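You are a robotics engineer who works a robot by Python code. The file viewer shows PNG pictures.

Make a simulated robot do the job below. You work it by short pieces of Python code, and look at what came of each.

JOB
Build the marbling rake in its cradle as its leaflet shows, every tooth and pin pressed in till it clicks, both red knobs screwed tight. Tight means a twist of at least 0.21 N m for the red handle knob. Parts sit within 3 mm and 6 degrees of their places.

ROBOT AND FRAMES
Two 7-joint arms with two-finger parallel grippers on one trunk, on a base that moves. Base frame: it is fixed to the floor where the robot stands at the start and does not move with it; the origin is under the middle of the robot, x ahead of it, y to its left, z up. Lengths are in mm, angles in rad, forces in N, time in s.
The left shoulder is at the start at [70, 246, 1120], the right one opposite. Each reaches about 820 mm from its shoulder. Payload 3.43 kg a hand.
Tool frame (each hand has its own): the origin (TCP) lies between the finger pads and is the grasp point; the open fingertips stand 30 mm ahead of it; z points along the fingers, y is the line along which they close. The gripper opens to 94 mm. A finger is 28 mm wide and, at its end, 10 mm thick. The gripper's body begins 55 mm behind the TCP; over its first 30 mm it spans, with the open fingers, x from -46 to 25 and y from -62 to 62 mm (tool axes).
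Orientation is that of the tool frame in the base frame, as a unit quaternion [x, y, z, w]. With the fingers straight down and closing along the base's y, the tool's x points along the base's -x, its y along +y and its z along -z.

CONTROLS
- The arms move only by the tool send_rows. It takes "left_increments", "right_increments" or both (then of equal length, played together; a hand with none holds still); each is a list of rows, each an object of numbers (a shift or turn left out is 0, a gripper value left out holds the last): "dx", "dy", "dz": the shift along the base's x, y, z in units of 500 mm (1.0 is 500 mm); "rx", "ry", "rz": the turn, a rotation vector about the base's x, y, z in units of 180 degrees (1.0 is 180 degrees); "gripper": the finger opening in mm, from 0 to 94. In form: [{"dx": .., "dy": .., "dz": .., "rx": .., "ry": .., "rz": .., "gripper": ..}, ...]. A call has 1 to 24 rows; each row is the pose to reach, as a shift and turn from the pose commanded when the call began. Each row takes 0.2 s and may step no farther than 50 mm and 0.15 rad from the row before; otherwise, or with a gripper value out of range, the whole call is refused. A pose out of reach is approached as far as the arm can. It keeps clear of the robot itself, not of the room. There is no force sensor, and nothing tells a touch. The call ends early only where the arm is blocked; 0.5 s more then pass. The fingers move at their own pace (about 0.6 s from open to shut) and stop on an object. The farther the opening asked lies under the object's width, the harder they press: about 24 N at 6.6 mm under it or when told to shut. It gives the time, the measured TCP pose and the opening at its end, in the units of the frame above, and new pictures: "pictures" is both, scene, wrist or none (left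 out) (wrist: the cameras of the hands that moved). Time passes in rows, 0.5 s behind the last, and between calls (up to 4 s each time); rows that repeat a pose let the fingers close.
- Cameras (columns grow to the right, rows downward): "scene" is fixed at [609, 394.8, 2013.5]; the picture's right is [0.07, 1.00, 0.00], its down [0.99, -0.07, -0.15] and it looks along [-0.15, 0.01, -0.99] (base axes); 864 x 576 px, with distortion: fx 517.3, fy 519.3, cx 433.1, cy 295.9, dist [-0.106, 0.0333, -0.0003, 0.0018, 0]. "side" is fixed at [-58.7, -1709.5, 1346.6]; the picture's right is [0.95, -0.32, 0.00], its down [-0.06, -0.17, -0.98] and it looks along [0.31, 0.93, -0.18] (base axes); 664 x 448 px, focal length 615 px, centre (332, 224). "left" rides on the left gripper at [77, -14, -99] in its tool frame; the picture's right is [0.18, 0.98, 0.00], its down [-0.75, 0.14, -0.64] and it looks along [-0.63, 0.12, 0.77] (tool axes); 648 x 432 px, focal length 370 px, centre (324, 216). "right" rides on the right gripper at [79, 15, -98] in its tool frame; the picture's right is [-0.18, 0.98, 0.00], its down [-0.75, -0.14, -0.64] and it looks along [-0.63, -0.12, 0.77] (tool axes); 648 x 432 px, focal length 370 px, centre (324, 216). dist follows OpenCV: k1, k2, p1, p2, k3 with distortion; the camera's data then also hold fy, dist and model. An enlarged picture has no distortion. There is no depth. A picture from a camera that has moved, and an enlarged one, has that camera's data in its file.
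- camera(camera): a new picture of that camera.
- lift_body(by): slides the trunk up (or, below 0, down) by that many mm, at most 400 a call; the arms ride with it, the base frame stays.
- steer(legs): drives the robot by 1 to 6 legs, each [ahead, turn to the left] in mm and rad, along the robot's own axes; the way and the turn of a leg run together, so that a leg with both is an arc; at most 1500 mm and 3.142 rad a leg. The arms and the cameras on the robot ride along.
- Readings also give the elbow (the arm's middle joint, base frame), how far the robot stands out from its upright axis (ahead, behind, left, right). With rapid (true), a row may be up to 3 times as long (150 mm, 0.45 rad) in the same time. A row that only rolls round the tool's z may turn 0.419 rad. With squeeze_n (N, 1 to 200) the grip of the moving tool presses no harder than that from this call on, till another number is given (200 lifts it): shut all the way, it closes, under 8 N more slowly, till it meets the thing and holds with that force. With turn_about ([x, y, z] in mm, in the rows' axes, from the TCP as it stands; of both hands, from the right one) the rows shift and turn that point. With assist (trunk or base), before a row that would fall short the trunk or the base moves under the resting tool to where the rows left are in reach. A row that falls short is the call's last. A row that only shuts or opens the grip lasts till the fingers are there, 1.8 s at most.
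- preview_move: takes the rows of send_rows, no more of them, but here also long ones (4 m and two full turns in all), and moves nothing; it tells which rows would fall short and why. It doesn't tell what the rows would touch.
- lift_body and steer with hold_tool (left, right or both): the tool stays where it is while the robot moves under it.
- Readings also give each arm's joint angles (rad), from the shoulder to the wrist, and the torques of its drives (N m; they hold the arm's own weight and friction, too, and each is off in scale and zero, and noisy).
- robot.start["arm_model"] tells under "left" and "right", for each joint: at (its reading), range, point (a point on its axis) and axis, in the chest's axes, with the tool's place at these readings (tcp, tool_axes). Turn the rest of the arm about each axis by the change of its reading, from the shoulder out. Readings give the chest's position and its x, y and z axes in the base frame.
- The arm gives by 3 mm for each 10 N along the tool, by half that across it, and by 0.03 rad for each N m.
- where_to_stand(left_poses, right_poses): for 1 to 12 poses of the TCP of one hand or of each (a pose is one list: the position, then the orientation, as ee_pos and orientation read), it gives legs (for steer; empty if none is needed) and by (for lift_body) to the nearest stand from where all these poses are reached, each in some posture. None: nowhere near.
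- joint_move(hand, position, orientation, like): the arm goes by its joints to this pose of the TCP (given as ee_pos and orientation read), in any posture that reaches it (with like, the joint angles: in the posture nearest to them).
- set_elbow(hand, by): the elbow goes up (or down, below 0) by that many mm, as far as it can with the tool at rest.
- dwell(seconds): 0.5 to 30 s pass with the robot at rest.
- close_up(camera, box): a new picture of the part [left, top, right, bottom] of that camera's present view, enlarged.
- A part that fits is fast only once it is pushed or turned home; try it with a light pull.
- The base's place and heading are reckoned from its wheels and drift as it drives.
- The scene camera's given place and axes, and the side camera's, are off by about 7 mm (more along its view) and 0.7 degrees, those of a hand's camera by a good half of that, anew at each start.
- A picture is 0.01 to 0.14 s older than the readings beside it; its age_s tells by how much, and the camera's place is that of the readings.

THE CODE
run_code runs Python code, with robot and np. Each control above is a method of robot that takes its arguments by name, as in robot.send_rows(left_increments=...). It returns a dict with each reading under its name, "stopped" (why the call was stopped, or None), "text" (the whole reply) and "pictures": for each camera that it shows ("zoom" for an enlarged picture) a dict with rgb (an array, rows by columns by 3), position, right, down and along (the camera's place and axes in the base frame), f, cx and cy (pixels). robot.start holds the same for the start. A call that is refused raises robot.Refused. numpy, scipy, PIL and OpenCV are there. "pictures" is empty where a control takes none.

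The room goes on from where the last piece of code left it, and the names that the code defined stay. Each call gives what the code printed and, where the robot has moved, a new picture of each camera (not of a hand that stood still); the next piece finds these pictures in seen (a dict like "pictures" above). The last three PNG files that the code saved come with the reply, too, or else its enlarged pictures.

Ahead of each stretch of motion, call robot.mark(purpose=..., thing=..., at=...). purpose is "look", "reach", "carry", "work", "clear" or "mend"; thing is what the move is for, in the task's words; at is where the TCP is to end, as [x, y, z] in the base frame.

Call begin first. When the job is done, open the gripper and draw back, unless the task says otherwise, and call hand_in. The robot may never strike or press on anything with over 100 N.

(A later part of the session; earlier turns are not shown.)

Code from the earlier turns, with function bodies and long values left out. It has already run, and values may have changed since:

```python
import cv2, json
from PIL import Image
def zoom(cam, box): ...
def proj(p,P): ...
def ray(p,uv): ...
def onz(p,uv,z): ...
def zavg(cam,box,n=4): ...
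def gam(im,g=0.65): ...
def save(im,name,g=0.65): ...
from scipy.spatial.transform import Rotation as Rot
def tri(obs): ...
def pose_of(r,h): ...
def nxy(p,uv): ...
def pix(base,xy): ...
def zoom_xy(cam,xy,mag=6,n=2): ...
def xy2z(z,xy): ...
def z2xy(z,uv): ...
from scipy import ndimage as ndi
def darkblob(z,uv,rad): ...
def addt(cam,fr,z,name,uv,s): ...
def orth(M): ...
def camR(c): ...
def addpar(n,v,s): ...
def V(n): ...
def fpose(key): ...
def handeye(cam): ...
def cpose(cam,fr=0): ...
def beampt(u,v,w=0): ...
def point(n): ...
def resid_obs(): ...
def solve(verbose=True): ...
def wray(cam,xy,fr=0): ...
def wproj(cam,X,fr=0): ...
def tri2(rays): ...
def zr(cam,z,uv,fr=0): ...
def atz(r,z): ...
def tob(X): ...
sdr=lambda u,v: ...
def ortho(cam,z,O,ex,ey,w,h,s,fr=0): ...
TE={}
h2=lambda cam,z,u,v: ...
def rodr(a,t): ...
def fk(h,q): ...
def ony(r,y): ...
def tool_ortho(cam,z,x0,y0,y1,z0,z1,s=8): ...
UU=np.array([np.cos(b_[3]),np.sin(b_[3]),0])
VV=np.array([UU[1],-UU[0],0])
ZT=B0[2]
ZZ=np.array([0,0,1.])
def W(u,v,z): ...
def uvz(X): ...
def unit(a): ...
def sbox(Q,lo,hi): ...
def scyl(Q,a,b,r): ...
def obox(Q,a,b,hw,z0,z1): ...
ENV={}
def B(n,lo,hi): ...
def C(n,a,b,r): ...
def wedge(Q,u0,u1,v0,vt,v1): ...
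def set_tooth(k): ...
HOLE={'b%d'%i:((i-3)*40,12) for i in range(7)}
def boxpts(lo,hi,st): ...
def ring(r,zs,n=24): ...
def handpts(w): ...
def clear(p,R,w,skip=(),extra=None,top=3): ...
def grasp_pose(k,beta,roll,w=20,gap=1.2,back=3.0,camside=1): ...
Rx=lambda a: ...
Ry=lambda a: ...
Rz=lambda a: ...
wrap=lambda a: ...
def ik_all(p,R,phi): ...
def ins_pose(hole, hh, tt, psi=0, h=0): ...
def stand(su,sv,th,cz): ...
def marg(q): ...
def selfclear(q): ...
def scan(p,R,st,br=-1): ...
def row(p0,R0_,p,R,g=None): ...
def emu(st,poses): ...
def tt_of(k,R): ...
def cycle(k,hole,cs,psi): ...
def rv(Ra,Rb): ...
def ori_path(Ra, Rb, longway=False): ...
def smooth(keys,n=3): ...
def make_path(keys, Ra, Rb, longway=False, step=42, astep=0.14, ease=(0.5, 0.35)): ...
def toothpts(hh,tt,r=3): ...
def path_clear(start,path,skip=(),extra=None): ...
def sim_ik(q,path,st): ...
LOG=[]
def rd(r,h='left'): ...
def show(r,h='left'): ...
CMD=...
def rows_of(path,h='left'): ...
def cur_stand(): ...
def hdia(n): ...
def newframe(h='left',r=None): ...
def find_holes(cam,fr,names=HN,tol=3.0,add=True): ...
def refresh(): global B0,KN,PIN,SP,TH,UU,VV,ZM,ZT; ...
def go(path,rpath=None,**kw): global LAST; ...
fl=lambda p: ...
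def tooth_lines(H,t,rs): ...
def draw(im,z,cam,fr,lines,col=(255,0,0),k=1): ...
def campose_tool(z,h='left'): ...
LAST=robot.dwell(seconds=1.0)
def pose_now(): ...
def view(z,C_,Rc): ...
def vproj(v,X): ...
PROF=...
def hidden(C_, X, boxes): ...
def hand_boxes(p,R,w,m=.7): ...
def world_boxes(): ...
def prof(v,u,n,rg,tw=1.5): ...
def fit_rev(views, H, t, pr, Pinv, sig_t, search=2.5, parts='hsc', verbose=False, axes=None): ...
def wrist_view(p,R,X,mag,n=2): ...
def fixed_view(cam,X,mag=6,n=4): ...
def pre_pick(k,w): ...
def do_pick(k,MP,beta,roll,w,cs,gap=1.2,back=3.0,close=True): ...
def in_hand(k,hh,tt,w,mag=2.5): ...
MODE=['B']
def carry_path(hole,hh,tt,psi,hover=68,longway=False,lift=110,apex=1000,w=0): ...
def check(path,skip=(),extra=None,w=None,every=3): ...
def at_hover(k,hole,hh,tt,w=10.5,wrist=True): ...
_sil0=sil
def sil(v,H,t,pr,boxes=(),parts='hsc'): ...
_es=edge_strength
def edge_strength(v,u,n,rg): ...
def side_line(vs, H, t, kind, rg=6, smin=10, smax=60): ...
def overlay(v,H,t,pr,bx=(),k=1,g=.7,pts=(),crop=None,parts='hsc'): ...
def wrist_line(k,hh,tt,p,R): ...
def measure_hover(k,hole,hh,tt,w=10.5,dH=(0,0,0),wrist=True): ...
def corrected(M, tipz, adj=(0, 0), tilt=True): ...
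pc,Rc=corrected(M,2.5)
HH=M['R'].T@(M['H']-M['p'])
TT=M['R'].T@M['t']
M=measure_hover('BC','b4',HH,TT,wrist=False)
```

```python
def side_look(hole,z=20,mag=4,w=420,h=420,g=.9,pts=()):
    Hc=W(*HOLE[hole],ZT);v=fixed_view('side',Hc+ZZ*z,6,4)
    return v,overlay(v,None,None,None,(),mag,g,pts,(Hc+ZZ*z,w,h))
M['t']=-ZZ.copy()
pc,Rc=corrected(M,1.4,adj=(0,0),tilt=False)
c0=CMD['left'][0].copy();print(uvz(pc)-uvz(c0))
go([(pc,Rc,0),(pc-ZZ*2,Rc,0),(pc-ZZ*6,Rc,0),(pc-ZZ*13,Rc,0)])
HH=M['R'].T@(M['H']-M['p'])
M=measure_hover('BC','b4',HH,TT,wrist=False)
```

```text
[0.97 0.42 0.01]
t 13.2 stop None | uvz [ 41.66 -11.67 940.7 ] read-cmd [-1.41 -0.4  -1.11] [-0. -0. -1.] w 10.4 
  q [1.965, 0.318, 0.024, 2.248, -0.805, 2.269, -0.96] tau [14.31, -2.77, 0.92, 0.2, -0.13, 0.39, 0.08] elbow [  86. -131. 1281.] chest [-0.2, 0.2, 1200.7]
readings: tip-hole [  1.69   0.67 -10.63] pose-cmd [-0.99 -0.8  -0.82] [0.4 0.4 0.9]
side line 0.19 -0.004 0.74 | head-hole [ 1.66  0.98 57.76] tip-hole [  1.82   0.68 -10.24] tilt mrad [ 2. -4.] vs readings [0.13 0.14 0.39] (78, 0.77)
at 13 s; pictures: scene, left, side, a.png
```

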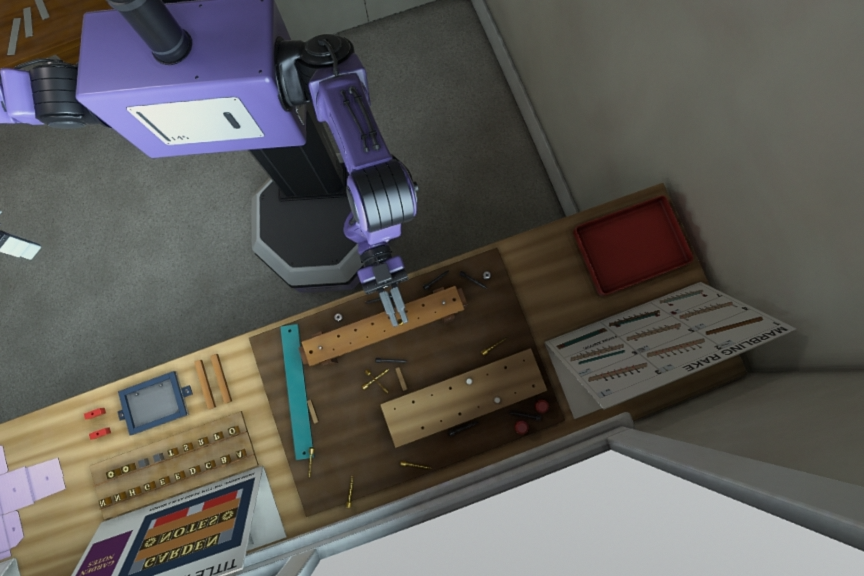

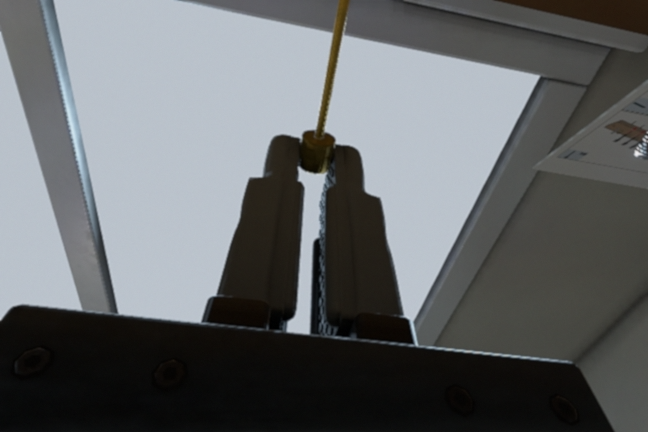

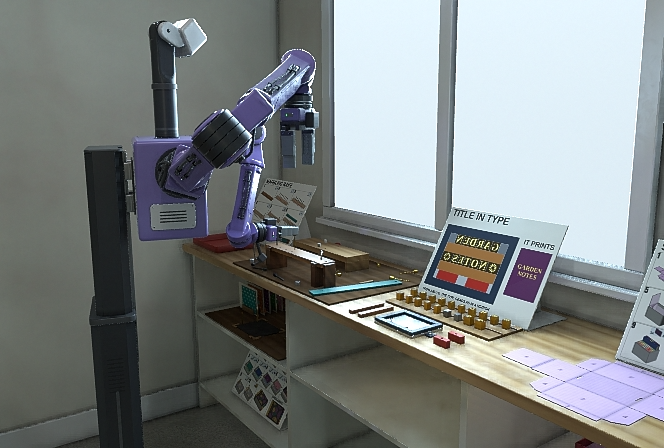

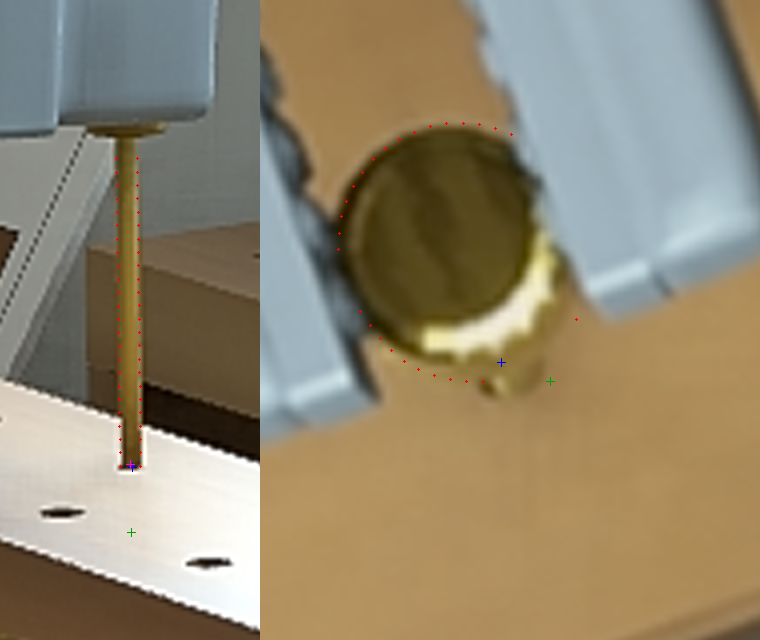

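```python
c0,Rc=CMD['left'];d=-1.2*UU-0.8*VV;h=51.8
robot.mark(purpose='work',thing='brass tooth',at=fl(c0+d-ZZ*h))
go([(c0+d*.6-ZZ*8,Rc,0),(c0+d-ZZ*22,Rc,0),(c0+d-ZZ*36,Rc,0),(c0+d-ZZ*46,Rc,0),(c0+d-ZZ*h,Rc,0),(c0+d-ZZ*h,Rc,0)])
SEAT=CMD['left'][0].copy()
def seat_look(hole,name='a.png',kind='B'):
    Hc=W(*HOLE[hole],ZT);vs=fixed_view('side',Hc+ZZ*5,6,6);vt=fixed_view('scene',Hc,6,2)
    a=unit(np.cross(ZZ,vs['C']-Hc));pts=[(Hc+a*s+ZZ*z,(255,0,0)) for s in(-7.5,7.5) for z in(0,12)]
    A=overlay(vs,None,None,None,(),7,.9,pts,(Hc+ZZ*2,640,560));Bm=overlay(vt,None,None,None,(),4,.8,[(Hc+ZZ*12,(255,0,0))],(Hc,420,560))
    Image.fromarray(np.hstack([A,Bm])).save(name)
    p,R=pose_now();print('head underside by readings',uvz(p+R@HH)-uvz(Hc)-[0,0,6],'pose-cmd',p-CMD['left'][0],(rv(CMD['left'][1],R)*1000).round(1))
seat_look('b4')
```

```text
t 14.9 stop None | uvz [ 41.67 -12.4  891.8 ] read-cmd [-1.69  0.77  1.79] [ 2. -6. -2.] w 10.4 
  q [1.778, 0.29, 0.052, 2.098, -0.834, 2.327, -0.96] tau [11.49, -1.04, 0.3, 0.95, 0.3, -0.03, 0.02] elbow [  74. -121. 1230.] chest [0.2, -0.6, 1199.7]
head underside by readings [1.35 0.66 2.11] pose-cmd [-0.77  0.39  1.58] [ 1.5 -5.3 -1.2]
at 15 s; pictures: scene, left, side, a.png
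```

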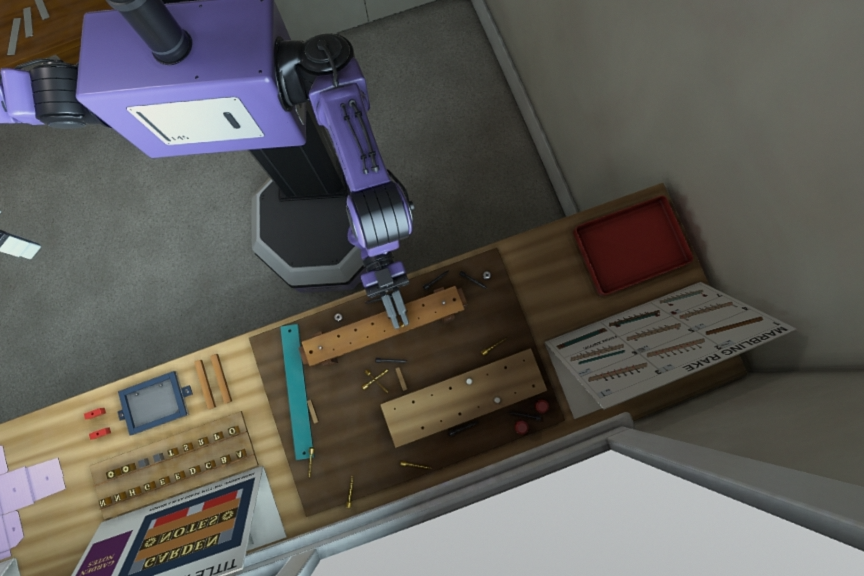

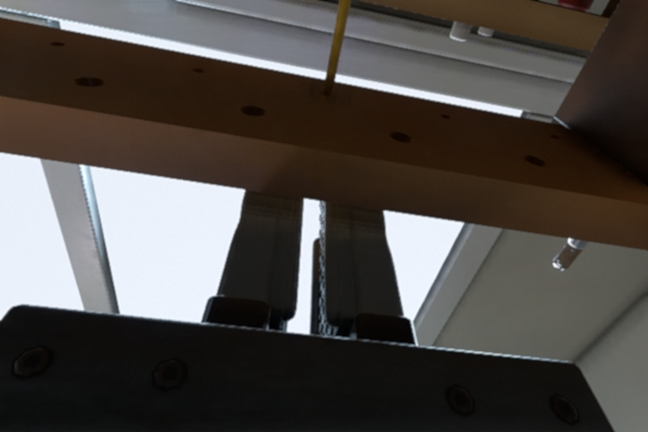

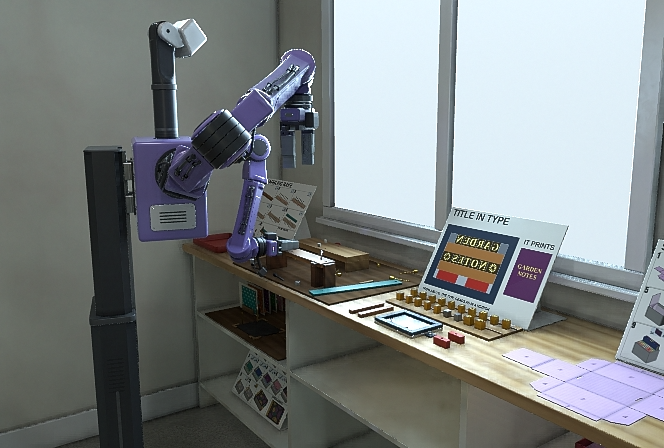

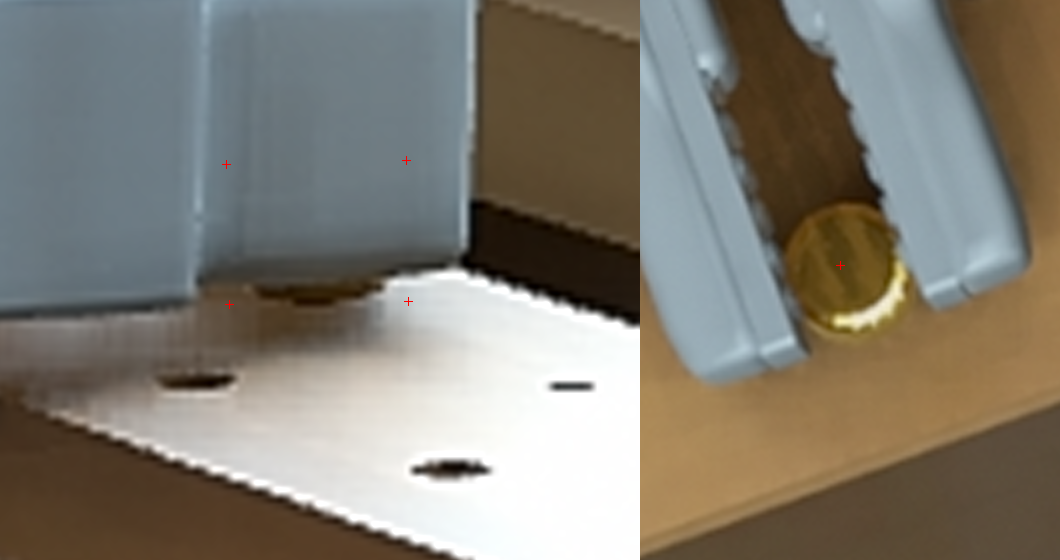

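```python
def force(r,ref):
    q=np.array(r['left_joint angles']);p,R,P,A=fk('left',q);pt=p+R@HH;J=np.cross(A,pt-P)/1000
    d=np.array(r['left_joint torques'])-np.array(ref['left_joint torques']);w=1/np.array([.5,.5,.25,.25,.1,.1,.08])
    F=np.linalg.lstsq(J*w[:,None],-d*w,rcond=None)[0];return np.round([F@UU,F@VV,F[2]],1)
REF=LOG[-2];print('F now',force(LAST,REF))
c0,Rc=CMD['left'];d=-0.5*UU-0.3*VV
go([(c0+d-ZZ*2,Rc,0),(c0+d-ZZ*4,Rc,0),(c0+d-ZZ*4,Rc,0)])
print('F',force(LAST,REF));seat_look('b4')
```

```text
F now [-1.5 -0.1  6.2]
t 15.8 stop None | uvz [ 40.43 -12.77 889.  ] read-cmd [-1.54  0.04  2.99] [  3. -16.   4.] w 10.5 
  q [1.761, 0.279, 0.056, 2.082, -0.833, 2.344, -0.965] tau [8.09, -2.1, 0.62, 2.31, -0.18, -1.08, 0.06] elbow [  76. -119. 1222.] chest [-1.8, -1.1, 1200.4]
F [ 0.8  1.2 13.2]
head underside by readings [ 0.22  0.5  -0.01] pose-cmd [-0.53 -0.33  3.23] [  4.7 -14.4   3.8]
at 16 s; pictures: scene, side, a.png
```

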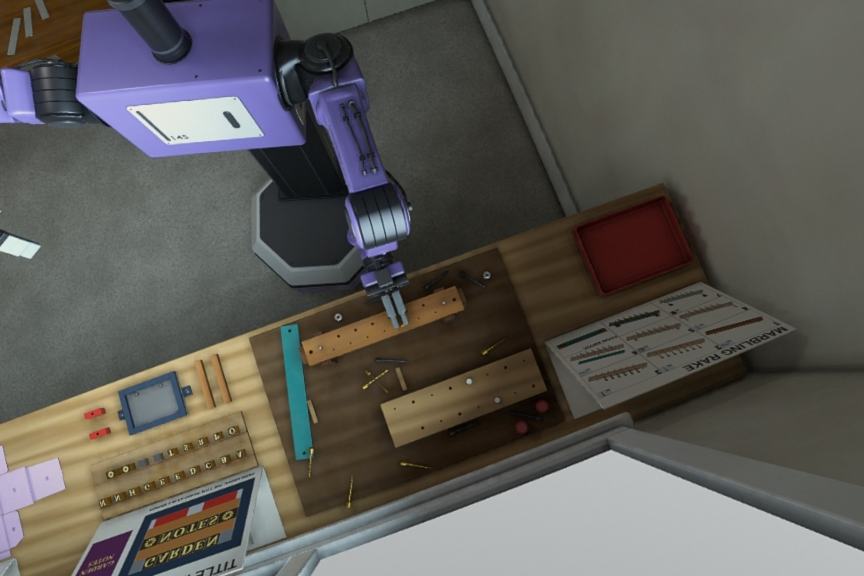

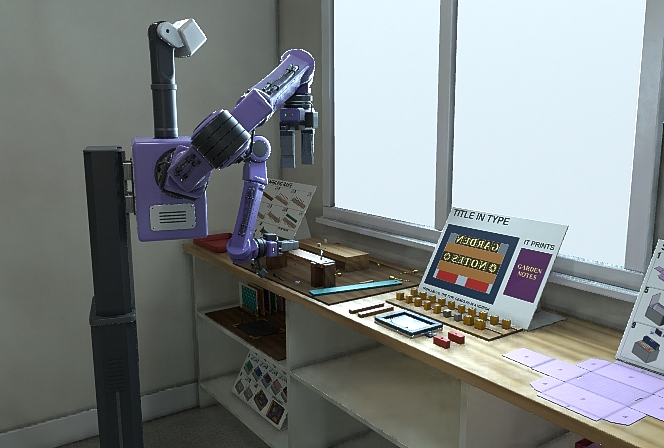

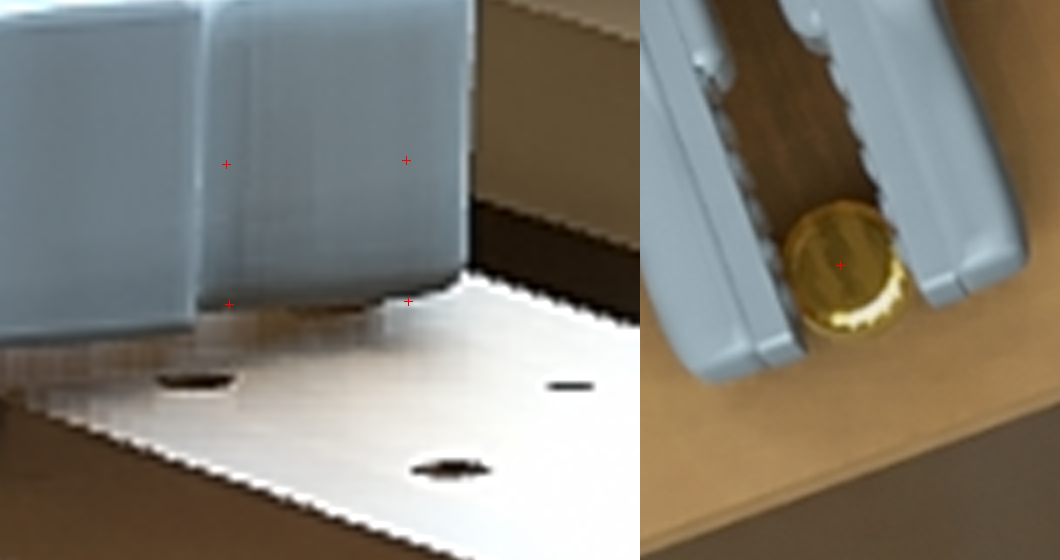

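```python
def tip_look(hole,name='b.png',L=62):
    Hc=W(*HOLE[hole],ZT);X=Hc-ZZ*L;vs=fixed_view('side',X+ZZ*10,6,6);a=unit(np.cross(ZZ,vs['C']-Hc))
    pts=[(X+a*s+ZZ*z,(255,0,0) if z==0 else (0,0,255)) for s in(-4,4) for z in(-2,0,2,4)]
    A=overlay(vs,None,None,None,(),7,.7,pts,(X+ZZ*12,420,560));Image.fromarray(A).save(name);return vs
v=tip_look('b4');save(v['z']['rgb'],'a.png',.7)
```

```text
at 16 s; pictures: b.png, a.png
```

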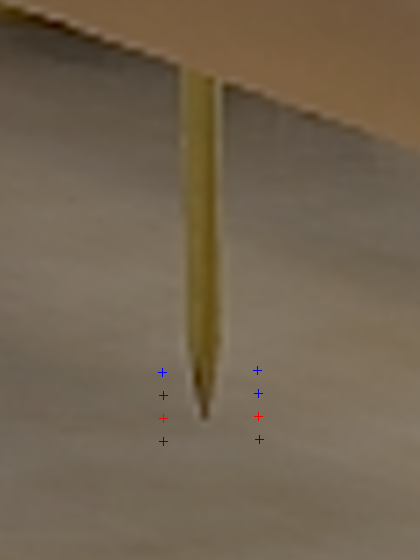

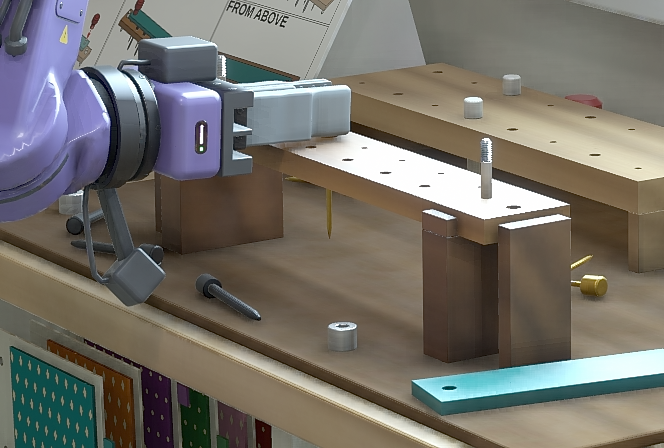

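```python
c0,Rc=CMD['left']
go([(c0+ZZ*4,Rc,0),(c0+ZZ*6.5,Rc,0),(c0+ZZ*6.5,Rc,0)])
print('F',force(LAST,REF));seat_look('b4');v=tip_look('b4')
def beam_lift(names=('P0','P1','k0','k5','b0','b6','k2','k3')):
    out={}
    for n in names:
        X=W(*HOLE[n],ZT);z=zoom_xy('side',wproj('side',X),6,3);uv=xy2z(z,wproj('side',X));b=darkblob(z,uv,13)
        if b is not None: out[n]=np.round((uv-b[0])*.55,2)
    print('side offsets (left,up) mm',out)
beam_lift();save(v['z']['rgb'],'c.png',.7)
```

```text
t 16.6 stop None | uvz [ 40.52 -11.7  891.2 ] read-cmd [-0.54  0.44 -1.31] [ 2.  4. -1.] w 10.4 
  q [1.78, 0.286, 0.056, 2.105, -0.826, 2.325, -0.962] tau [16.41, -1.01, 0.79, 0.84, -0.2, 0.73, 0.07] elbow [  73. -122. 1228.] chest [0.3, -0.7, 1199.2]
F [-0.3  2.7 -4.2]
head underside by readings [1.08 0.41 1.08] pose-cmd [-0.67  0.57 -1.76] [0.6 2.5 1.4]
side offsets (left,up) mm {'P0': array([0.71, 0.01]), 'k0': array([0.64, 0.09]), 'k2': array([0.69, 0.33])}
at 17 s; pictures: scene, side, a.png, b.png, c.png
```

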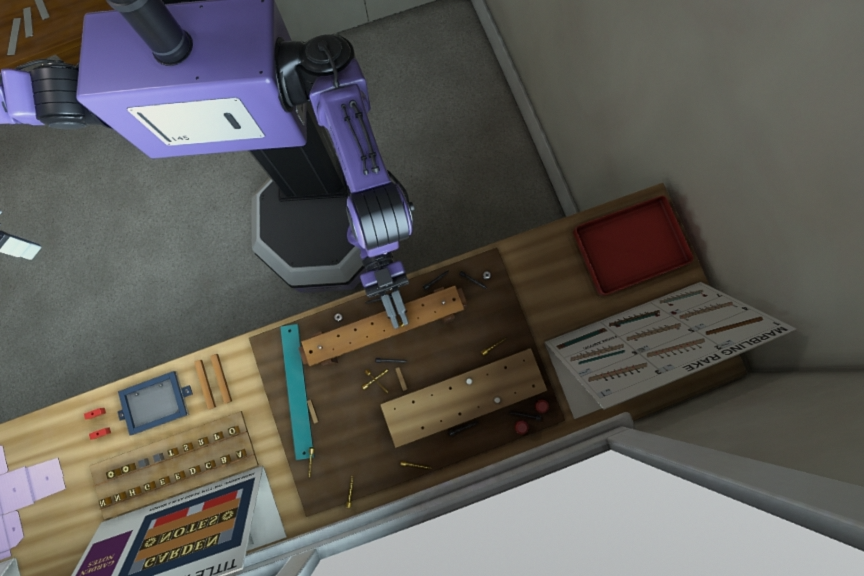

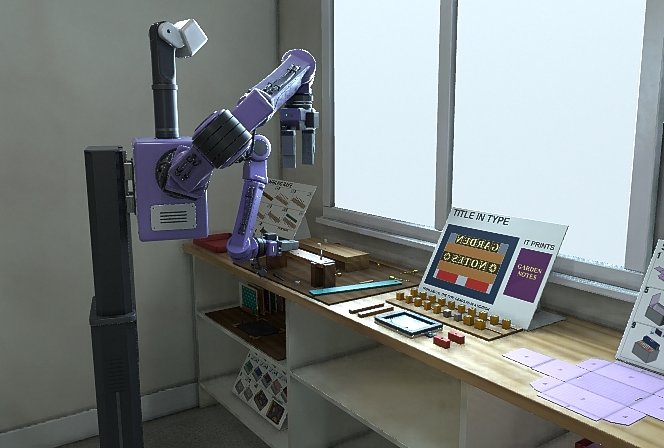

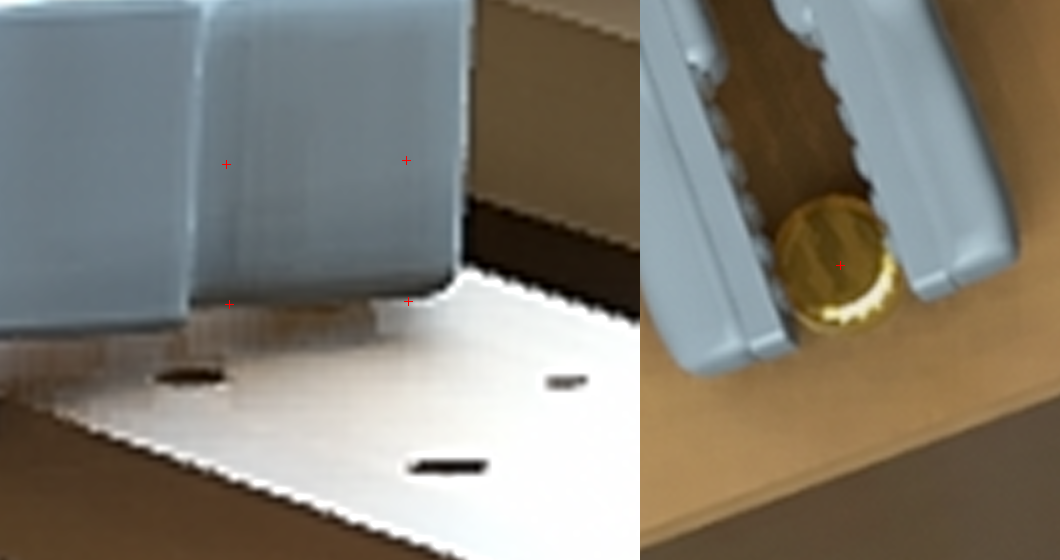

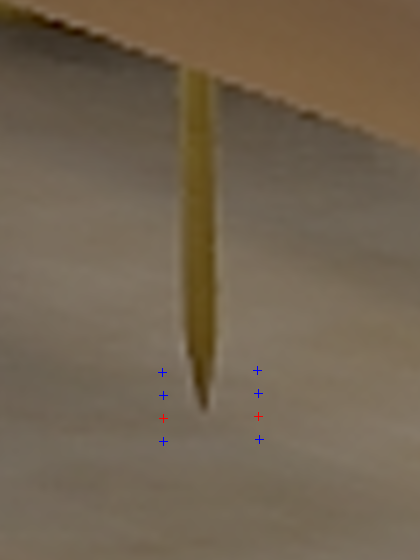

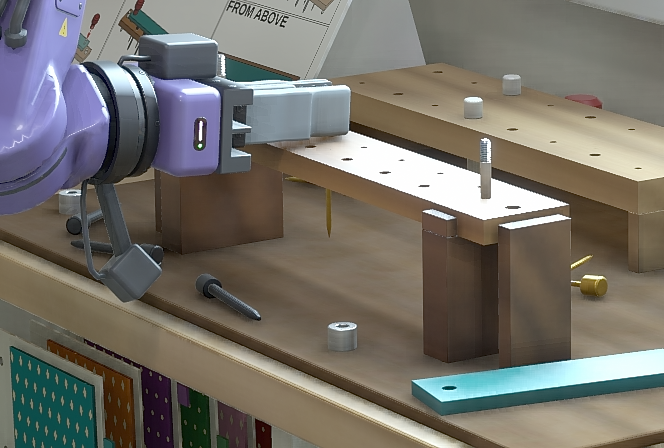

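```python
def placed(k,hole):
    u,v=HOLE[hole];ENV[k]=lambda Q,u=u,v=v:np.minimum(scyl(Q,[u,v,871],[u,v,883],6),scyl(Q,[u,v,809],[u,v,871],3));FILLED.add(hole)
FILLED=set()
def reach_path(pg,Rg,w,stop=18,off=(0,0,0),longway=False,apex=985,w0=None,high=120,out=22):
    p0,Ra=CMD['left'];w0=w0 or w;ps=pg-Rg[:,2]*stop+off[0]*UU+off[1]*VV+off[2]*ZZ
    k1=p0+ZZ*out-Ra[:,2]*4;k2=p0+ZZ*55-Ra[:,2]*8;k4=ps-Rg[:,2]*high;mid=(k2+k4)/2;mid[2]=apex
    keys=[(p0,0,0,w0),(k1,0,0,w0),(k2,.06,0.02,w0),(mid,.6,.55,w),(k4,1,1,w),(ps-Rg[:,2]*35,1,1,w),(ps,1,1,w)]
    path=make_path(keys,Ra,Rg,longway);return path+[path[-1]]
c0,Rc=CMD['left']
go([(c0-ZZ*5,Rc,0),(c0-ZZ*9,Rc,0),(c0-ZZ*9,Rc,0)]);print('F',force(LAST,REF));v=tip_look('b4','a.png')
placed('BC','b4')
robot.mark(purpose='clear',thing='brass tooth',at=fl(c0+ZZ*20))
go([(c0-ZZ*3,Rc,0),(c0-ZZ*3,Rc,18)])
G=grasp_pose('BD',85,-4,18,camside=-1);print(G[2],clear(G[0],G[1],18,skip=('BD','mat','table')))
path=reach_path(G[0],G[1],18,off=(0,-4,0));check(path,skip=('BD',))
```

```text
t 17.4 stop None | uvz [ 39.78 -12.34 888.3 ] read-cmd [-0.94 -0.46  4.79] [  5. -17.   2.] w 10.7 
  q [1.752, 0.271, 0.054, 2.077, -0.834, 2.354, -0.963] tau [7.15, -1.43, 0.1, 2.06, -0.02, -1.28, 0.04] elbow [  69. -119. 1222.] chest [-1.6, -1.4, 1200.1]
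F [-0.1 -0.8 16.5]
t 18.3 stop None | uvz [ 39.23 -13.65 890.  ] read-cmd [-2.04 -1.36  0.49] [-2.  2.  1.] w 17.6 
  q [1.775, 0.283, 0.059, 2.101, -0.822, 2.327, -0.96] tau [15.68, -0.62, 0.71, 0.8, -0.03, 0.39, 0.07] elbow [  73. -121. 1228.] chest [-1.1, 0.2, 1199.0]
[11.33  0.   26.08] [(1.7, 'rack'), (31.1, 'pin0'), (50.9, 'leg1')]
20 rows; clear: BC:3 BC:23 BC:39 BC:43 BC:47 BC:53 BC:61 beam:66 beam:69 stud1:68 stud1:68 stud1:70 stud1:75 leg1:77 leg1:78 rack:52 rack:16 rack:10 rack:6 rack:6
  sim err 0.0 min margin [0.35 0.68 2.24 0.14 2.05 0.55 1.73] end [ 1.89  0.5  -0.1   1.11  0.1  -0.79 -1.27] [ 142.64 -132.11 1251.52]
   every row is in reach
at 18 s; pictures: scene, left, side, a.png
```

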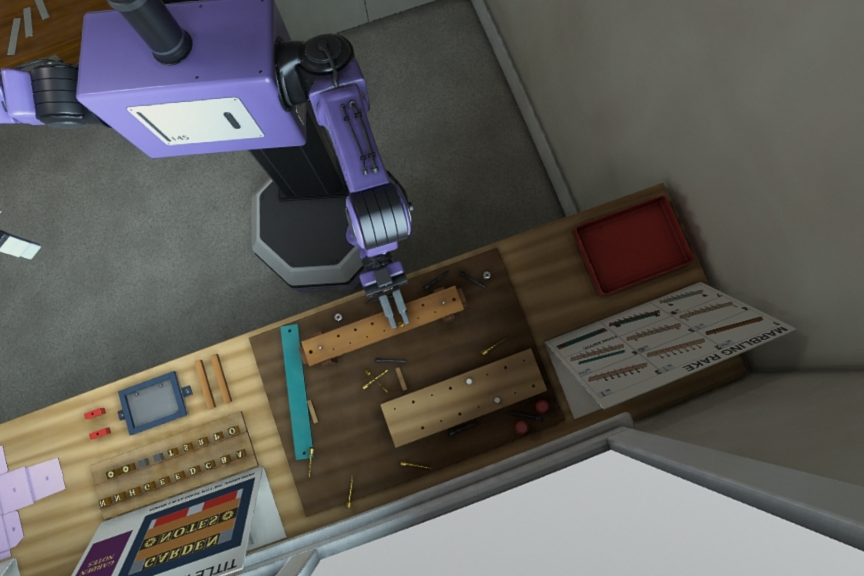

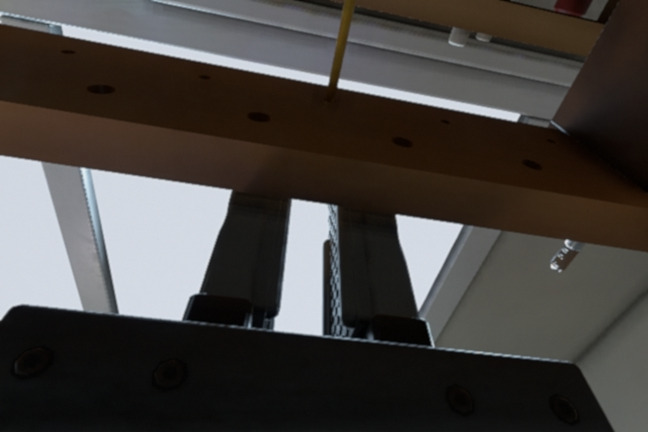

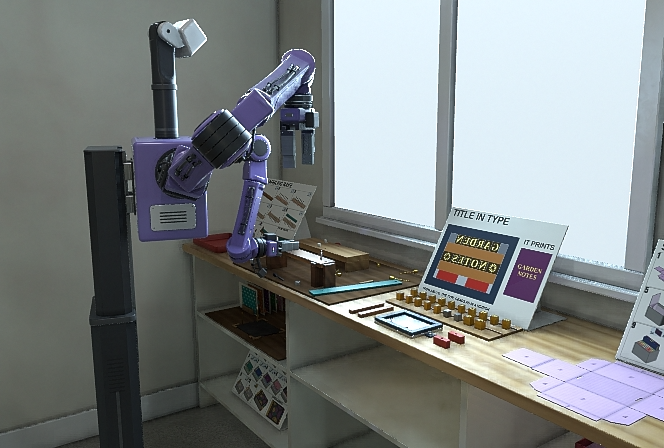

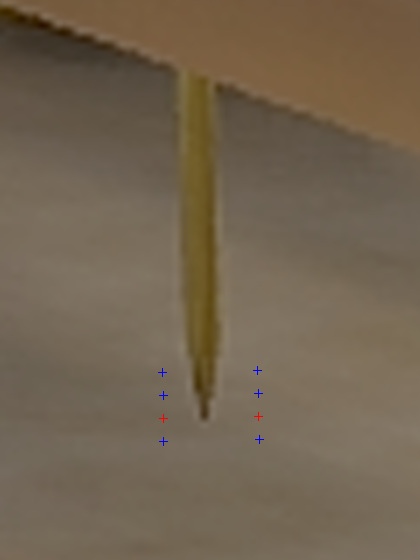

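```python
def pre_pick(k,w,search=2.5,yawsig=.004):
    p,R=pose_now();H,Tp=TE[k];t=unit(Tp-H);MODE[0]=k[0];v=wrist_view(p,R,H+10*t,2.5);bx=hand_boxes(p,R,w)+world_boxes()
    H2,t2,q=fit_rev([(v,bx)],H,t,PROF[k[0]],np.diag([1/2,1/2,1/.03]),np.array([yawsig,.001]),search=search)
    yaw=np.cross(t,t2)[2];print('pose-cmd',p-CMD['left'][0],(rv(CMD['left'][1],R)*1000).round(1),'tooth shift',H2-H,'yaw mrad',round(yaw*1000,1),q)
    Image.fromarray(overlay(v,H2,t2,PROF[k[0]],bx)).save('a.png')
    return p,R,H2,t2
robot.mark(purpose='reach',thing='brass tooth',at=fl(G[0]))
go(path);MP=pre_pick('BD',17.6)
v=fixed_view('side',W(40,12,ZT),6,6);Image.fromarray(overlay(v,W(40,12,ZT+6),-ZZ,PROF['B'],world_boxes(),4,.9,(),(W(40,12,ZT-20),300,640))).save('b.png')
```

```text
t 22.5 stop None | uvz [186.74 127.76 837.  ] read-cmd [ 0.8   0.24 -0.43] [-2.  2.  1.] w 17.6 
  q [1.892, 0.522, -0.07, 1.103, 0.056, -0.794, -1.251] tau [19.72, -3.91, 0.56, -3.81, -0.09, 0.04, 0.04] elbow [ 146. -134. 1251.] chest [0.7, -0.3, 1200.0]
pose-cmd [ 0.06  0.62 -0.46] [-1.3  1.4  0.1] tooth shift [-0.46  0.23 -0.  ] yaw mrad 7.3 (71, 0.78)
at 23 s; pictures: scene, left, side, a.png, b.png
```

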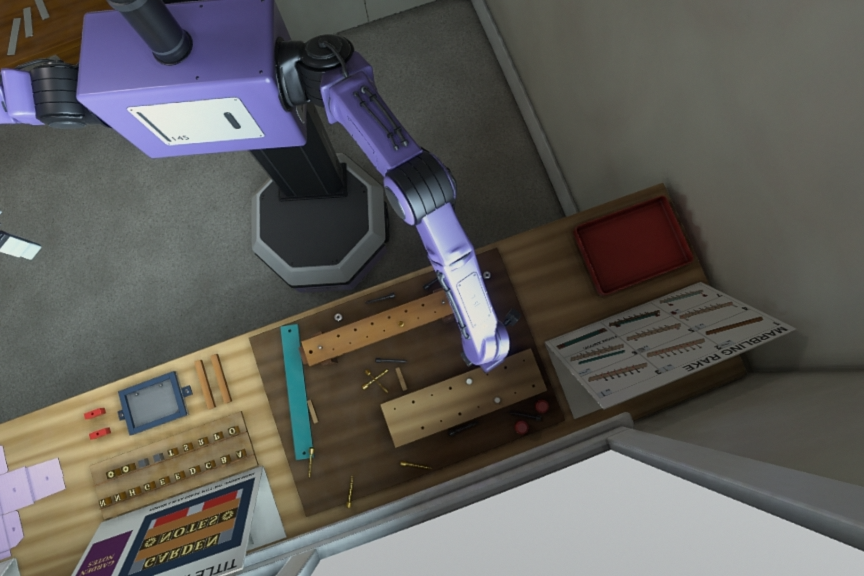

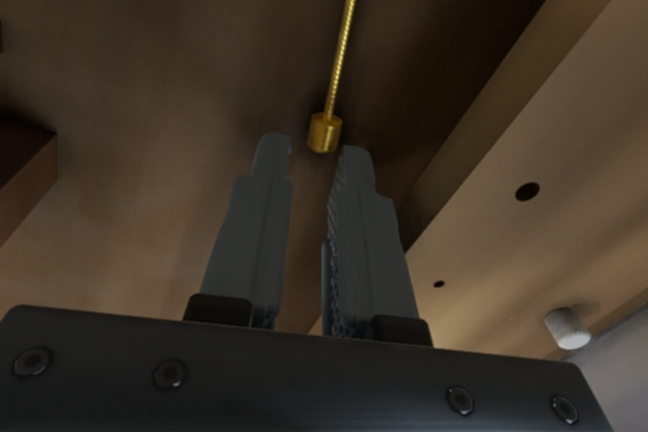

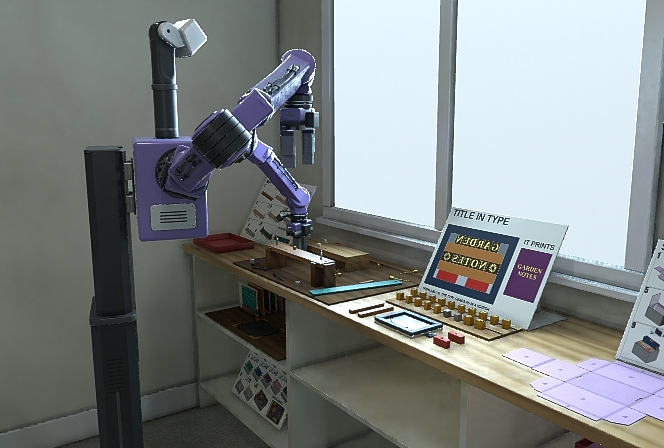

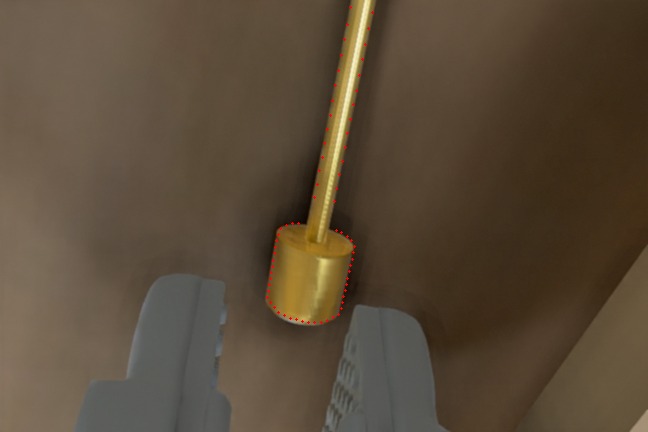

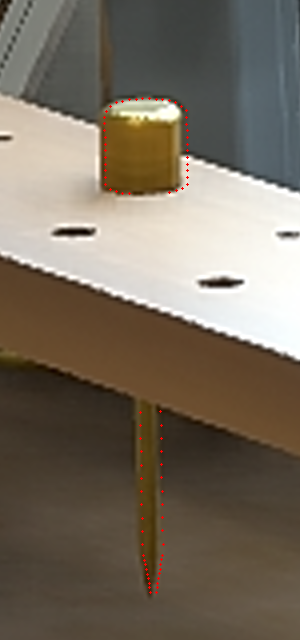

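```python
def do_pick(k,MP,beta,roll,w,cs,gap=1.2,back=3.5,tol=1.0):
    p,R,H2,t2=MP;old=TE[k];TE[k]=[H2,H2+68*t2];pg,Rg,hh=grasp_pose(k,beta,roll,w,gap,back,cs);TE[k]=old
    c0,Rc0=CMD['left'];pc=pg-(p-c0);Rc=Rot.from_rotvec(-rv(Rc0,R)).as_matrix()@Rg
    d=pc-c0;up=-Rg[:,2]
    go([(pc+up*abs(d[2])*.72,Rc,w),(pc+up*abs(d[2])*.3,Rc,w),(pc,Rc,w),(pc,Rc,w)])
    p,R=pose_now();MODE[0]=k[0];v=wrist_view(p,R,H2+10*t2,2.5);bx=hand_boxes(p,R,w)+world_boxes()
    H3,t3,q=fit_rev([(v,bx)],H2,t2,PROF[k[0]],np.diag([1/1.5,1/1.5,1/.03]),np.array([.004,.001]),search=2)
    h3=R.T@(H3-p);e=h3-hh;print('head in tool',h3,'wanted',hh,q)
    if abs(e[2])>tol or abs(e[0])>1.3*tol or abs(e[1])>2:
        pc=pc+R@e;go([(pc,Rc,w),(pc,Rc,0)]);h3=hh
    else: go([(pc,Rc,0)])
    h3=h3*[1,0,1];t3=R.T@t3;t3[1]=0;return h3,unit(t3)
HH,TT=do_pick('BD',MP,85,-4,18,-1)
h2_,t2_,im=in_hand('BD',HH,TT,10.5);Image.fromarray(im).save('a.png')
for psi in(15,20,25,30): print(psi,clear(*ins_pose('b6',HH,TT,psi,0),17,skip=('BD',),top=3))
path=carry_path('b6',HH,TT,22);check(path,skip=('BD',),extra=toothpts(HH,TT,1.5),w=11)
```

```text
t 23.8 stop None | uvz [185.87 132.41 819.2 ] read-cmd [ 0.81 -0.31 -0.74] [-5.  4.  1.] w 17.6 
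  q [1.819, 0.518, -0.04, 1.035, 0.07, -0.799, -1.248] tau [20.09, -4.18, 0.16, -4.25, 0.07, 0.04, 0.08] elbow [ 146. -128. 1233.] chest [0.6, -0.5, 1200.0]
head in tool [13.13  0.07 26.26] wanted [11.83 -0.   26.09] (68, 0.85)
t 24.4 stop None | uvz [185.53 132.51 820.7 ] read-cmd [ 1.01 -0.61  0.76] [-2.  5.  1.] w 10.8 
  q [1.82, 0.518, -0.042, 1.037, 0.07, -0.799, -1.246] tau [20.11, -3.17, 0.44, -4.2, 0.01, -0.02, 0.05] elbow [ 146. -128. 1233.] chest [0.6, -0.5, 1200.0]
in hand: head [11.81  0.01 27.62] axis [994.6  35.1  97.6] tip [79.44  2.4  34.26] (60, 0.73) was [13.13  0.   26.26] [80.87  0.   32.22]
15 [(3.8, 'stud1'), (4.7, 'beam'), (7.9, 'leg1')]
20 [(4.2, 'stud1'), (4.7, 'beam'), (7.9, 'leg1')]
25 [(4.4, 'stud1'), (4.7, 'beam'), (7.9, 'leg1')]
30 [(4.4, 'stud1'), (4.7, 'beam'), (7.5, 'mat')]
20 rows; clear: rack:6 rack:10 rack:30 rack:57 rack:75 leg1:77 stop1:73 stop1:67 stop1:62 beam:58 beam:54 stud1:48 stud1:37 stud1:27 stud1:17 stud1:10 stud1:8 stud1:12 stud1:18 beam:6
  sim err 0.0 min margin [0.47 0.35 2.16 0.16 2.67 0.92 1.76] end [ 2.05 -0.05 -0.11  2.28  0.01  1.94 -0.4 ] [ -10.29 -153.59 1307.5 ]
   every row is in reach
at 24 s; pictures: scene, left, side, a.png
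```

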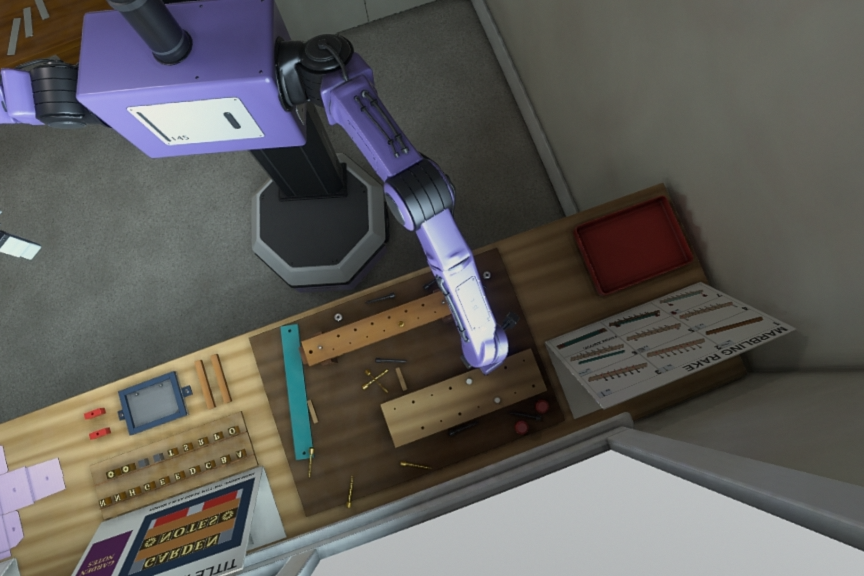

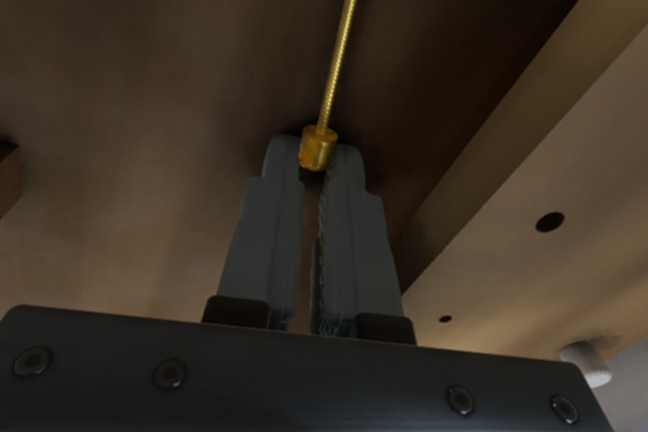

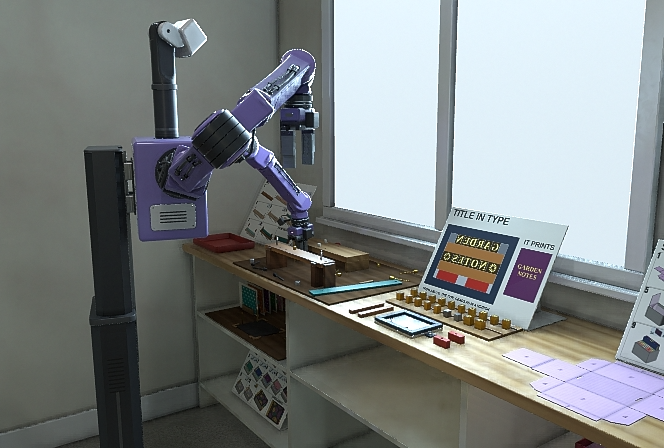

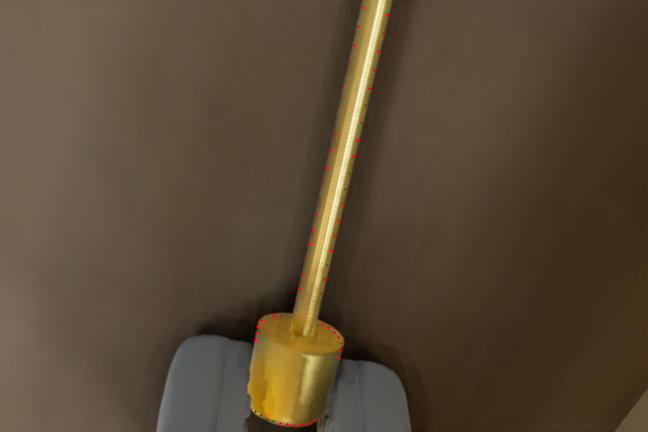

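```python
BS=np.zeros(3)
def beam_update():
    global BS
    A=[];b=[]
    for n,(u,v) in HOLE.items():
        if n in FILLED: continue
        X=W(u,v,ZT);xy=wproj('scene',X);z=zoom_xy('scene',xy,6,1);uv=xy2z(z,xy);bl=darkblob(z,uv,22)
        if bl is None or abs(bl[1]/(hdia(n)*z['f']/1140)-1)>.13 or np.linalg.norm(bl[0]-uv)>7: continue
        q=uvz(atz(wray('scene',z2xy(z,bl[0])),ZT))[:2]-[u,v];A+=[[1,0,-v/100],[0,1,u/100]];b+=list(q)
    if len(b)>=6:
        BS=np.linalg.lstsq(np.array(A),np.array(b),rcond=None)[0];print('bar shift',BS,'n',len(b)//2,'res',np.abs(np.array(A)@BS-b).max().round(2))
    else: print('bar shift not updated')
def HP(hole):
    u,v=HOLE[hole] if isinstance(hole,str) else hole;return W(u+BS[0]-v/100*BS[2],v+BS[1]+u/100*BS[2],ZT)
def ins_pose(hole,hh,tt,psi=0,h=0):
    az=np.radians(psi);f=np.cos(az)*VV+np.sin(az)*UU
    a=unit(tt);b=unit(np.array([0,0,1.])-a*a[2]);R=np.array([-ZZ,f,np.cross(-ZZ,f)]).T@np.array([a,b,np.cross(a,b)])
    return HP(hole)+ZZ*(6+h)-R@hh,R
def carry_path(hole,hh,tt,psi,hover=67,longway=False,lift=110,apex=1005,w=0,via=35):
    p0,Ra=CMD['left'];pb,Rb=ins_pose(hole,hh,tt,psi,hover)
    k1=p0-Ra[:,2]*35;k2=p0-Ra[:,2]*lift;mid=(k2+pb)/2;mid[2]=apex
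    keys=[(p0,0,0,w),(k1,0,0,w),(k2,0.02,0.02,w),(mid,.55,.6,w),(pb+ZZ*via,1,1,w),(pb,1,1,w)]
    path=make_path(keys,Ra,Rb,longway);return path+[path[-1]]
def wrist_line(k,hh,tt,p,R):
    v=wrist_view(p,R,p+R@(hh+22*tt),2.5);H=p+R@hh;t=R@tt
    # centre of the shank from its colour, row by row
    a=unit(np.cross(t,v['C']-H));S=np.arange(10,46,.5);O=np.arange(-6,6.01,.05);u=vproj(v,H+S[:,None,None]*t+O[None,:,None]*a)
    I=np.stack([ndi.map_coordinates(np.asarray(v['z']['rgb'],float)[...,c],[u[...,1],u[...,0]],order=1,mode='nearest') for c in range(3)],-1)
    a_,o0,sl,q=side_line(v,H,t,k[0],rg=3.5,smin=10,smax=44);r=PROF[k[0]]['rs'];cs=[]
    for i,s in enumerate(S):
        if u[i,:,1].min()<1: continue
        c=o0+sl*s;e=[]
        for sg in(1,-1):
            x=(O-c)*sg;bg=I[i][(x>r+.7)&(x<r+1.3)].mean(0);d=np.linalg.norm(I[i]-bg,axis=1);m=(x>r-.9)&(x<r+.7);th=.4*d[m].max();e.append(c+sg*x[m][d[m]>=th].max())
        cs.append((s,(e[0]+e[1])/2,e[0]-e[1]))
    cs=np.array(cs);ok=np.abs(cs[:,2]-2*r)<.45
    if ok.sum()>20: sl,o0=np.polyfit(cs[ok,0],cs[ok,1],1)
    ay=a@R[:,1];h2=hh+np.array([0,o0/ay,0]);t2=unit(tt+np.array([0,sl/ay,0]));print('wrist line: head y %.2f tip y %.2f slope %.1f n %d width %.2f'%(h2[1],(h2+68*t2)[1],t2[1]*1000,ok.sum(),np.median(cs[:,2])))
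    return h2,t2,overlay(v,p+R@h2,R@t2,PROF[k[0]],hand_boxes(p,R,11))
def measure_hover(k,hole,hh,tt,w=10.5,dH=(0,0,0),wrist=True,ysig=.006,bar=True):
    if bar: beam_update()
    p,R=pose_now();Hc=HP(hole);pr=PROF[k[0]];MODE[0]=k[0];ims=[]
    if wrist:
        hh,tt,im=wrist_line(k,hh,tt,p,R);ims=[cv2.resize(im[:,215:435],(326,640))]
    H=p+R@hh;t=R@tt
    print('readings: tip-hole',uvz(H+68*t)-uvz(Hc),'pose-cmd',p-CMD['left'][0],(rv(CMD['left'][1],R)*1000).round(1))
    vs=fixed_view('side',H+40*t);vt=fixed_view('scene',H+40*t);vs['mode']='U';vt['mode']='U'
    a,o0,sl,q=side_line(vs,H,t,k[0],smax=min(60,H[2]-ZT-2));f=unit(R[:,2]-t*(t@R[:,2]));H1=H+f*o0/(f@a)+W(*dH)-W(0,0,0);t1=unit(t+f*sl/(f@a))
    bx=hand_boxes(p+H1-H,R,w+1)+world_boxes()
    H2,t2,_=fit_rev([(vt,bx)],H1,t1,pr,np.diag([1/2,1/2,1/.01]),np.array([1e-4,1e-4]),search=2,parts='h')
    t2=t1;bx=hand_boxes(p+H2-H,R,w+1)+world_boxes()
    H3,t3,q3=fit_rev([(vs,bx),(vt,bx)],H2,t2,pr,np.diag([1/1,1/1,1/.8]),np.array([ysig,.03]),search=.7,axes=(R[:,1],f))
    tip=H3+68*t3;print('side line',round(o0,2),round(sl,3),round(q,2),'| head-hole',uvz(H3)-uvz(Hc),'tip-hole',uvz(tip)-uvz(Hc),'tilt mrad',(np.array([t3@UU,t3@VV])*1000).round(0),'vs readings',uvz(H3)-uvz(H),q3)
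    dn=np.array([tip[0],tip[1],ZT]);pts=[(Hc,(0,0,255)),(tip,(0,160,0))]
    A=overlay(vs,H3,t3,pr,bx,4,.9,pts+[(dn,(255,0,255))],(H3+36*t3,200,640));Bm=overlay(vt,H3,t3,pr,bx,7,.8,pts,(H3+34*t3,460,640))
    Image.fromarray(np.hstack([A,Bm]+ims)).save('a.png')
    return dict(p=p,R=R,H=H3,t=t3,Hc=Hc,vs=vs,vt=vt,hh=R.T@(H3-p),tt=R.T@t3)
HH=np.array([12.4,0,27.]);TT=unit([.996,.018,.08])
path=carry_path('b6',HH,TT,22);print([c for c in path_clear(CMD['left'],[(p,R,11) for p,R,g in path],('BD',),toothpts(HH,TT,1.5))][-8:])
robot.mark(purpose='carry',thing='brass tooth',at=fl(ins_pose('b6',HH,TT,22,0)[0]))
go(path);M=measure_hover('BD','b6',HH,TT)
```

```text
[(29.6, 'stud1'), (20.6, 'stud1'), (13.7, 'stud1'), (11.9, 'stud1'), (13.7, 'stud1'), (19.0, 'stud1'), (4.9, 'beam'), (4.9, 'beam')]
t 29.0 stop None | uvz [112.26 -12.19 959.2 ] read-cmd [-0.58  1.67  0.61] [-1.  2.  2.] w 10.8 
  q [2.039, -0.096, -0.12, 2.278, 0.059, 1.915, -0.335] tau [14.87, -1.38, -2.01, 0.07, 0.2, 0.93, 0.11] elbow [ -23. -157. 1304.] chest [0.5, -0.4, 1199.8]
bar shift [-0.09 -0.6   0.03] n 13 res 0.15
wrist line: head y 0.24 tip y 1.04 slope 11.7 n 71 width 2.80
readings: tip-hole [ 1.41 -0.08  5.1 ] pose-cmd [-0.83  1.21  0.17] [-0.6  2.9  2.5]
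side line 0.2 0.01 0.95 | head-hole [-0.27 -0.89 73.73] tip-hole [-1.08 -2.92  5.76] tilt mrad [-12. -30.] vs readings [-2.06 -0.85  0.63] (105, 0.81)
at 29 s; pictures: scene, left, side, a.png
```

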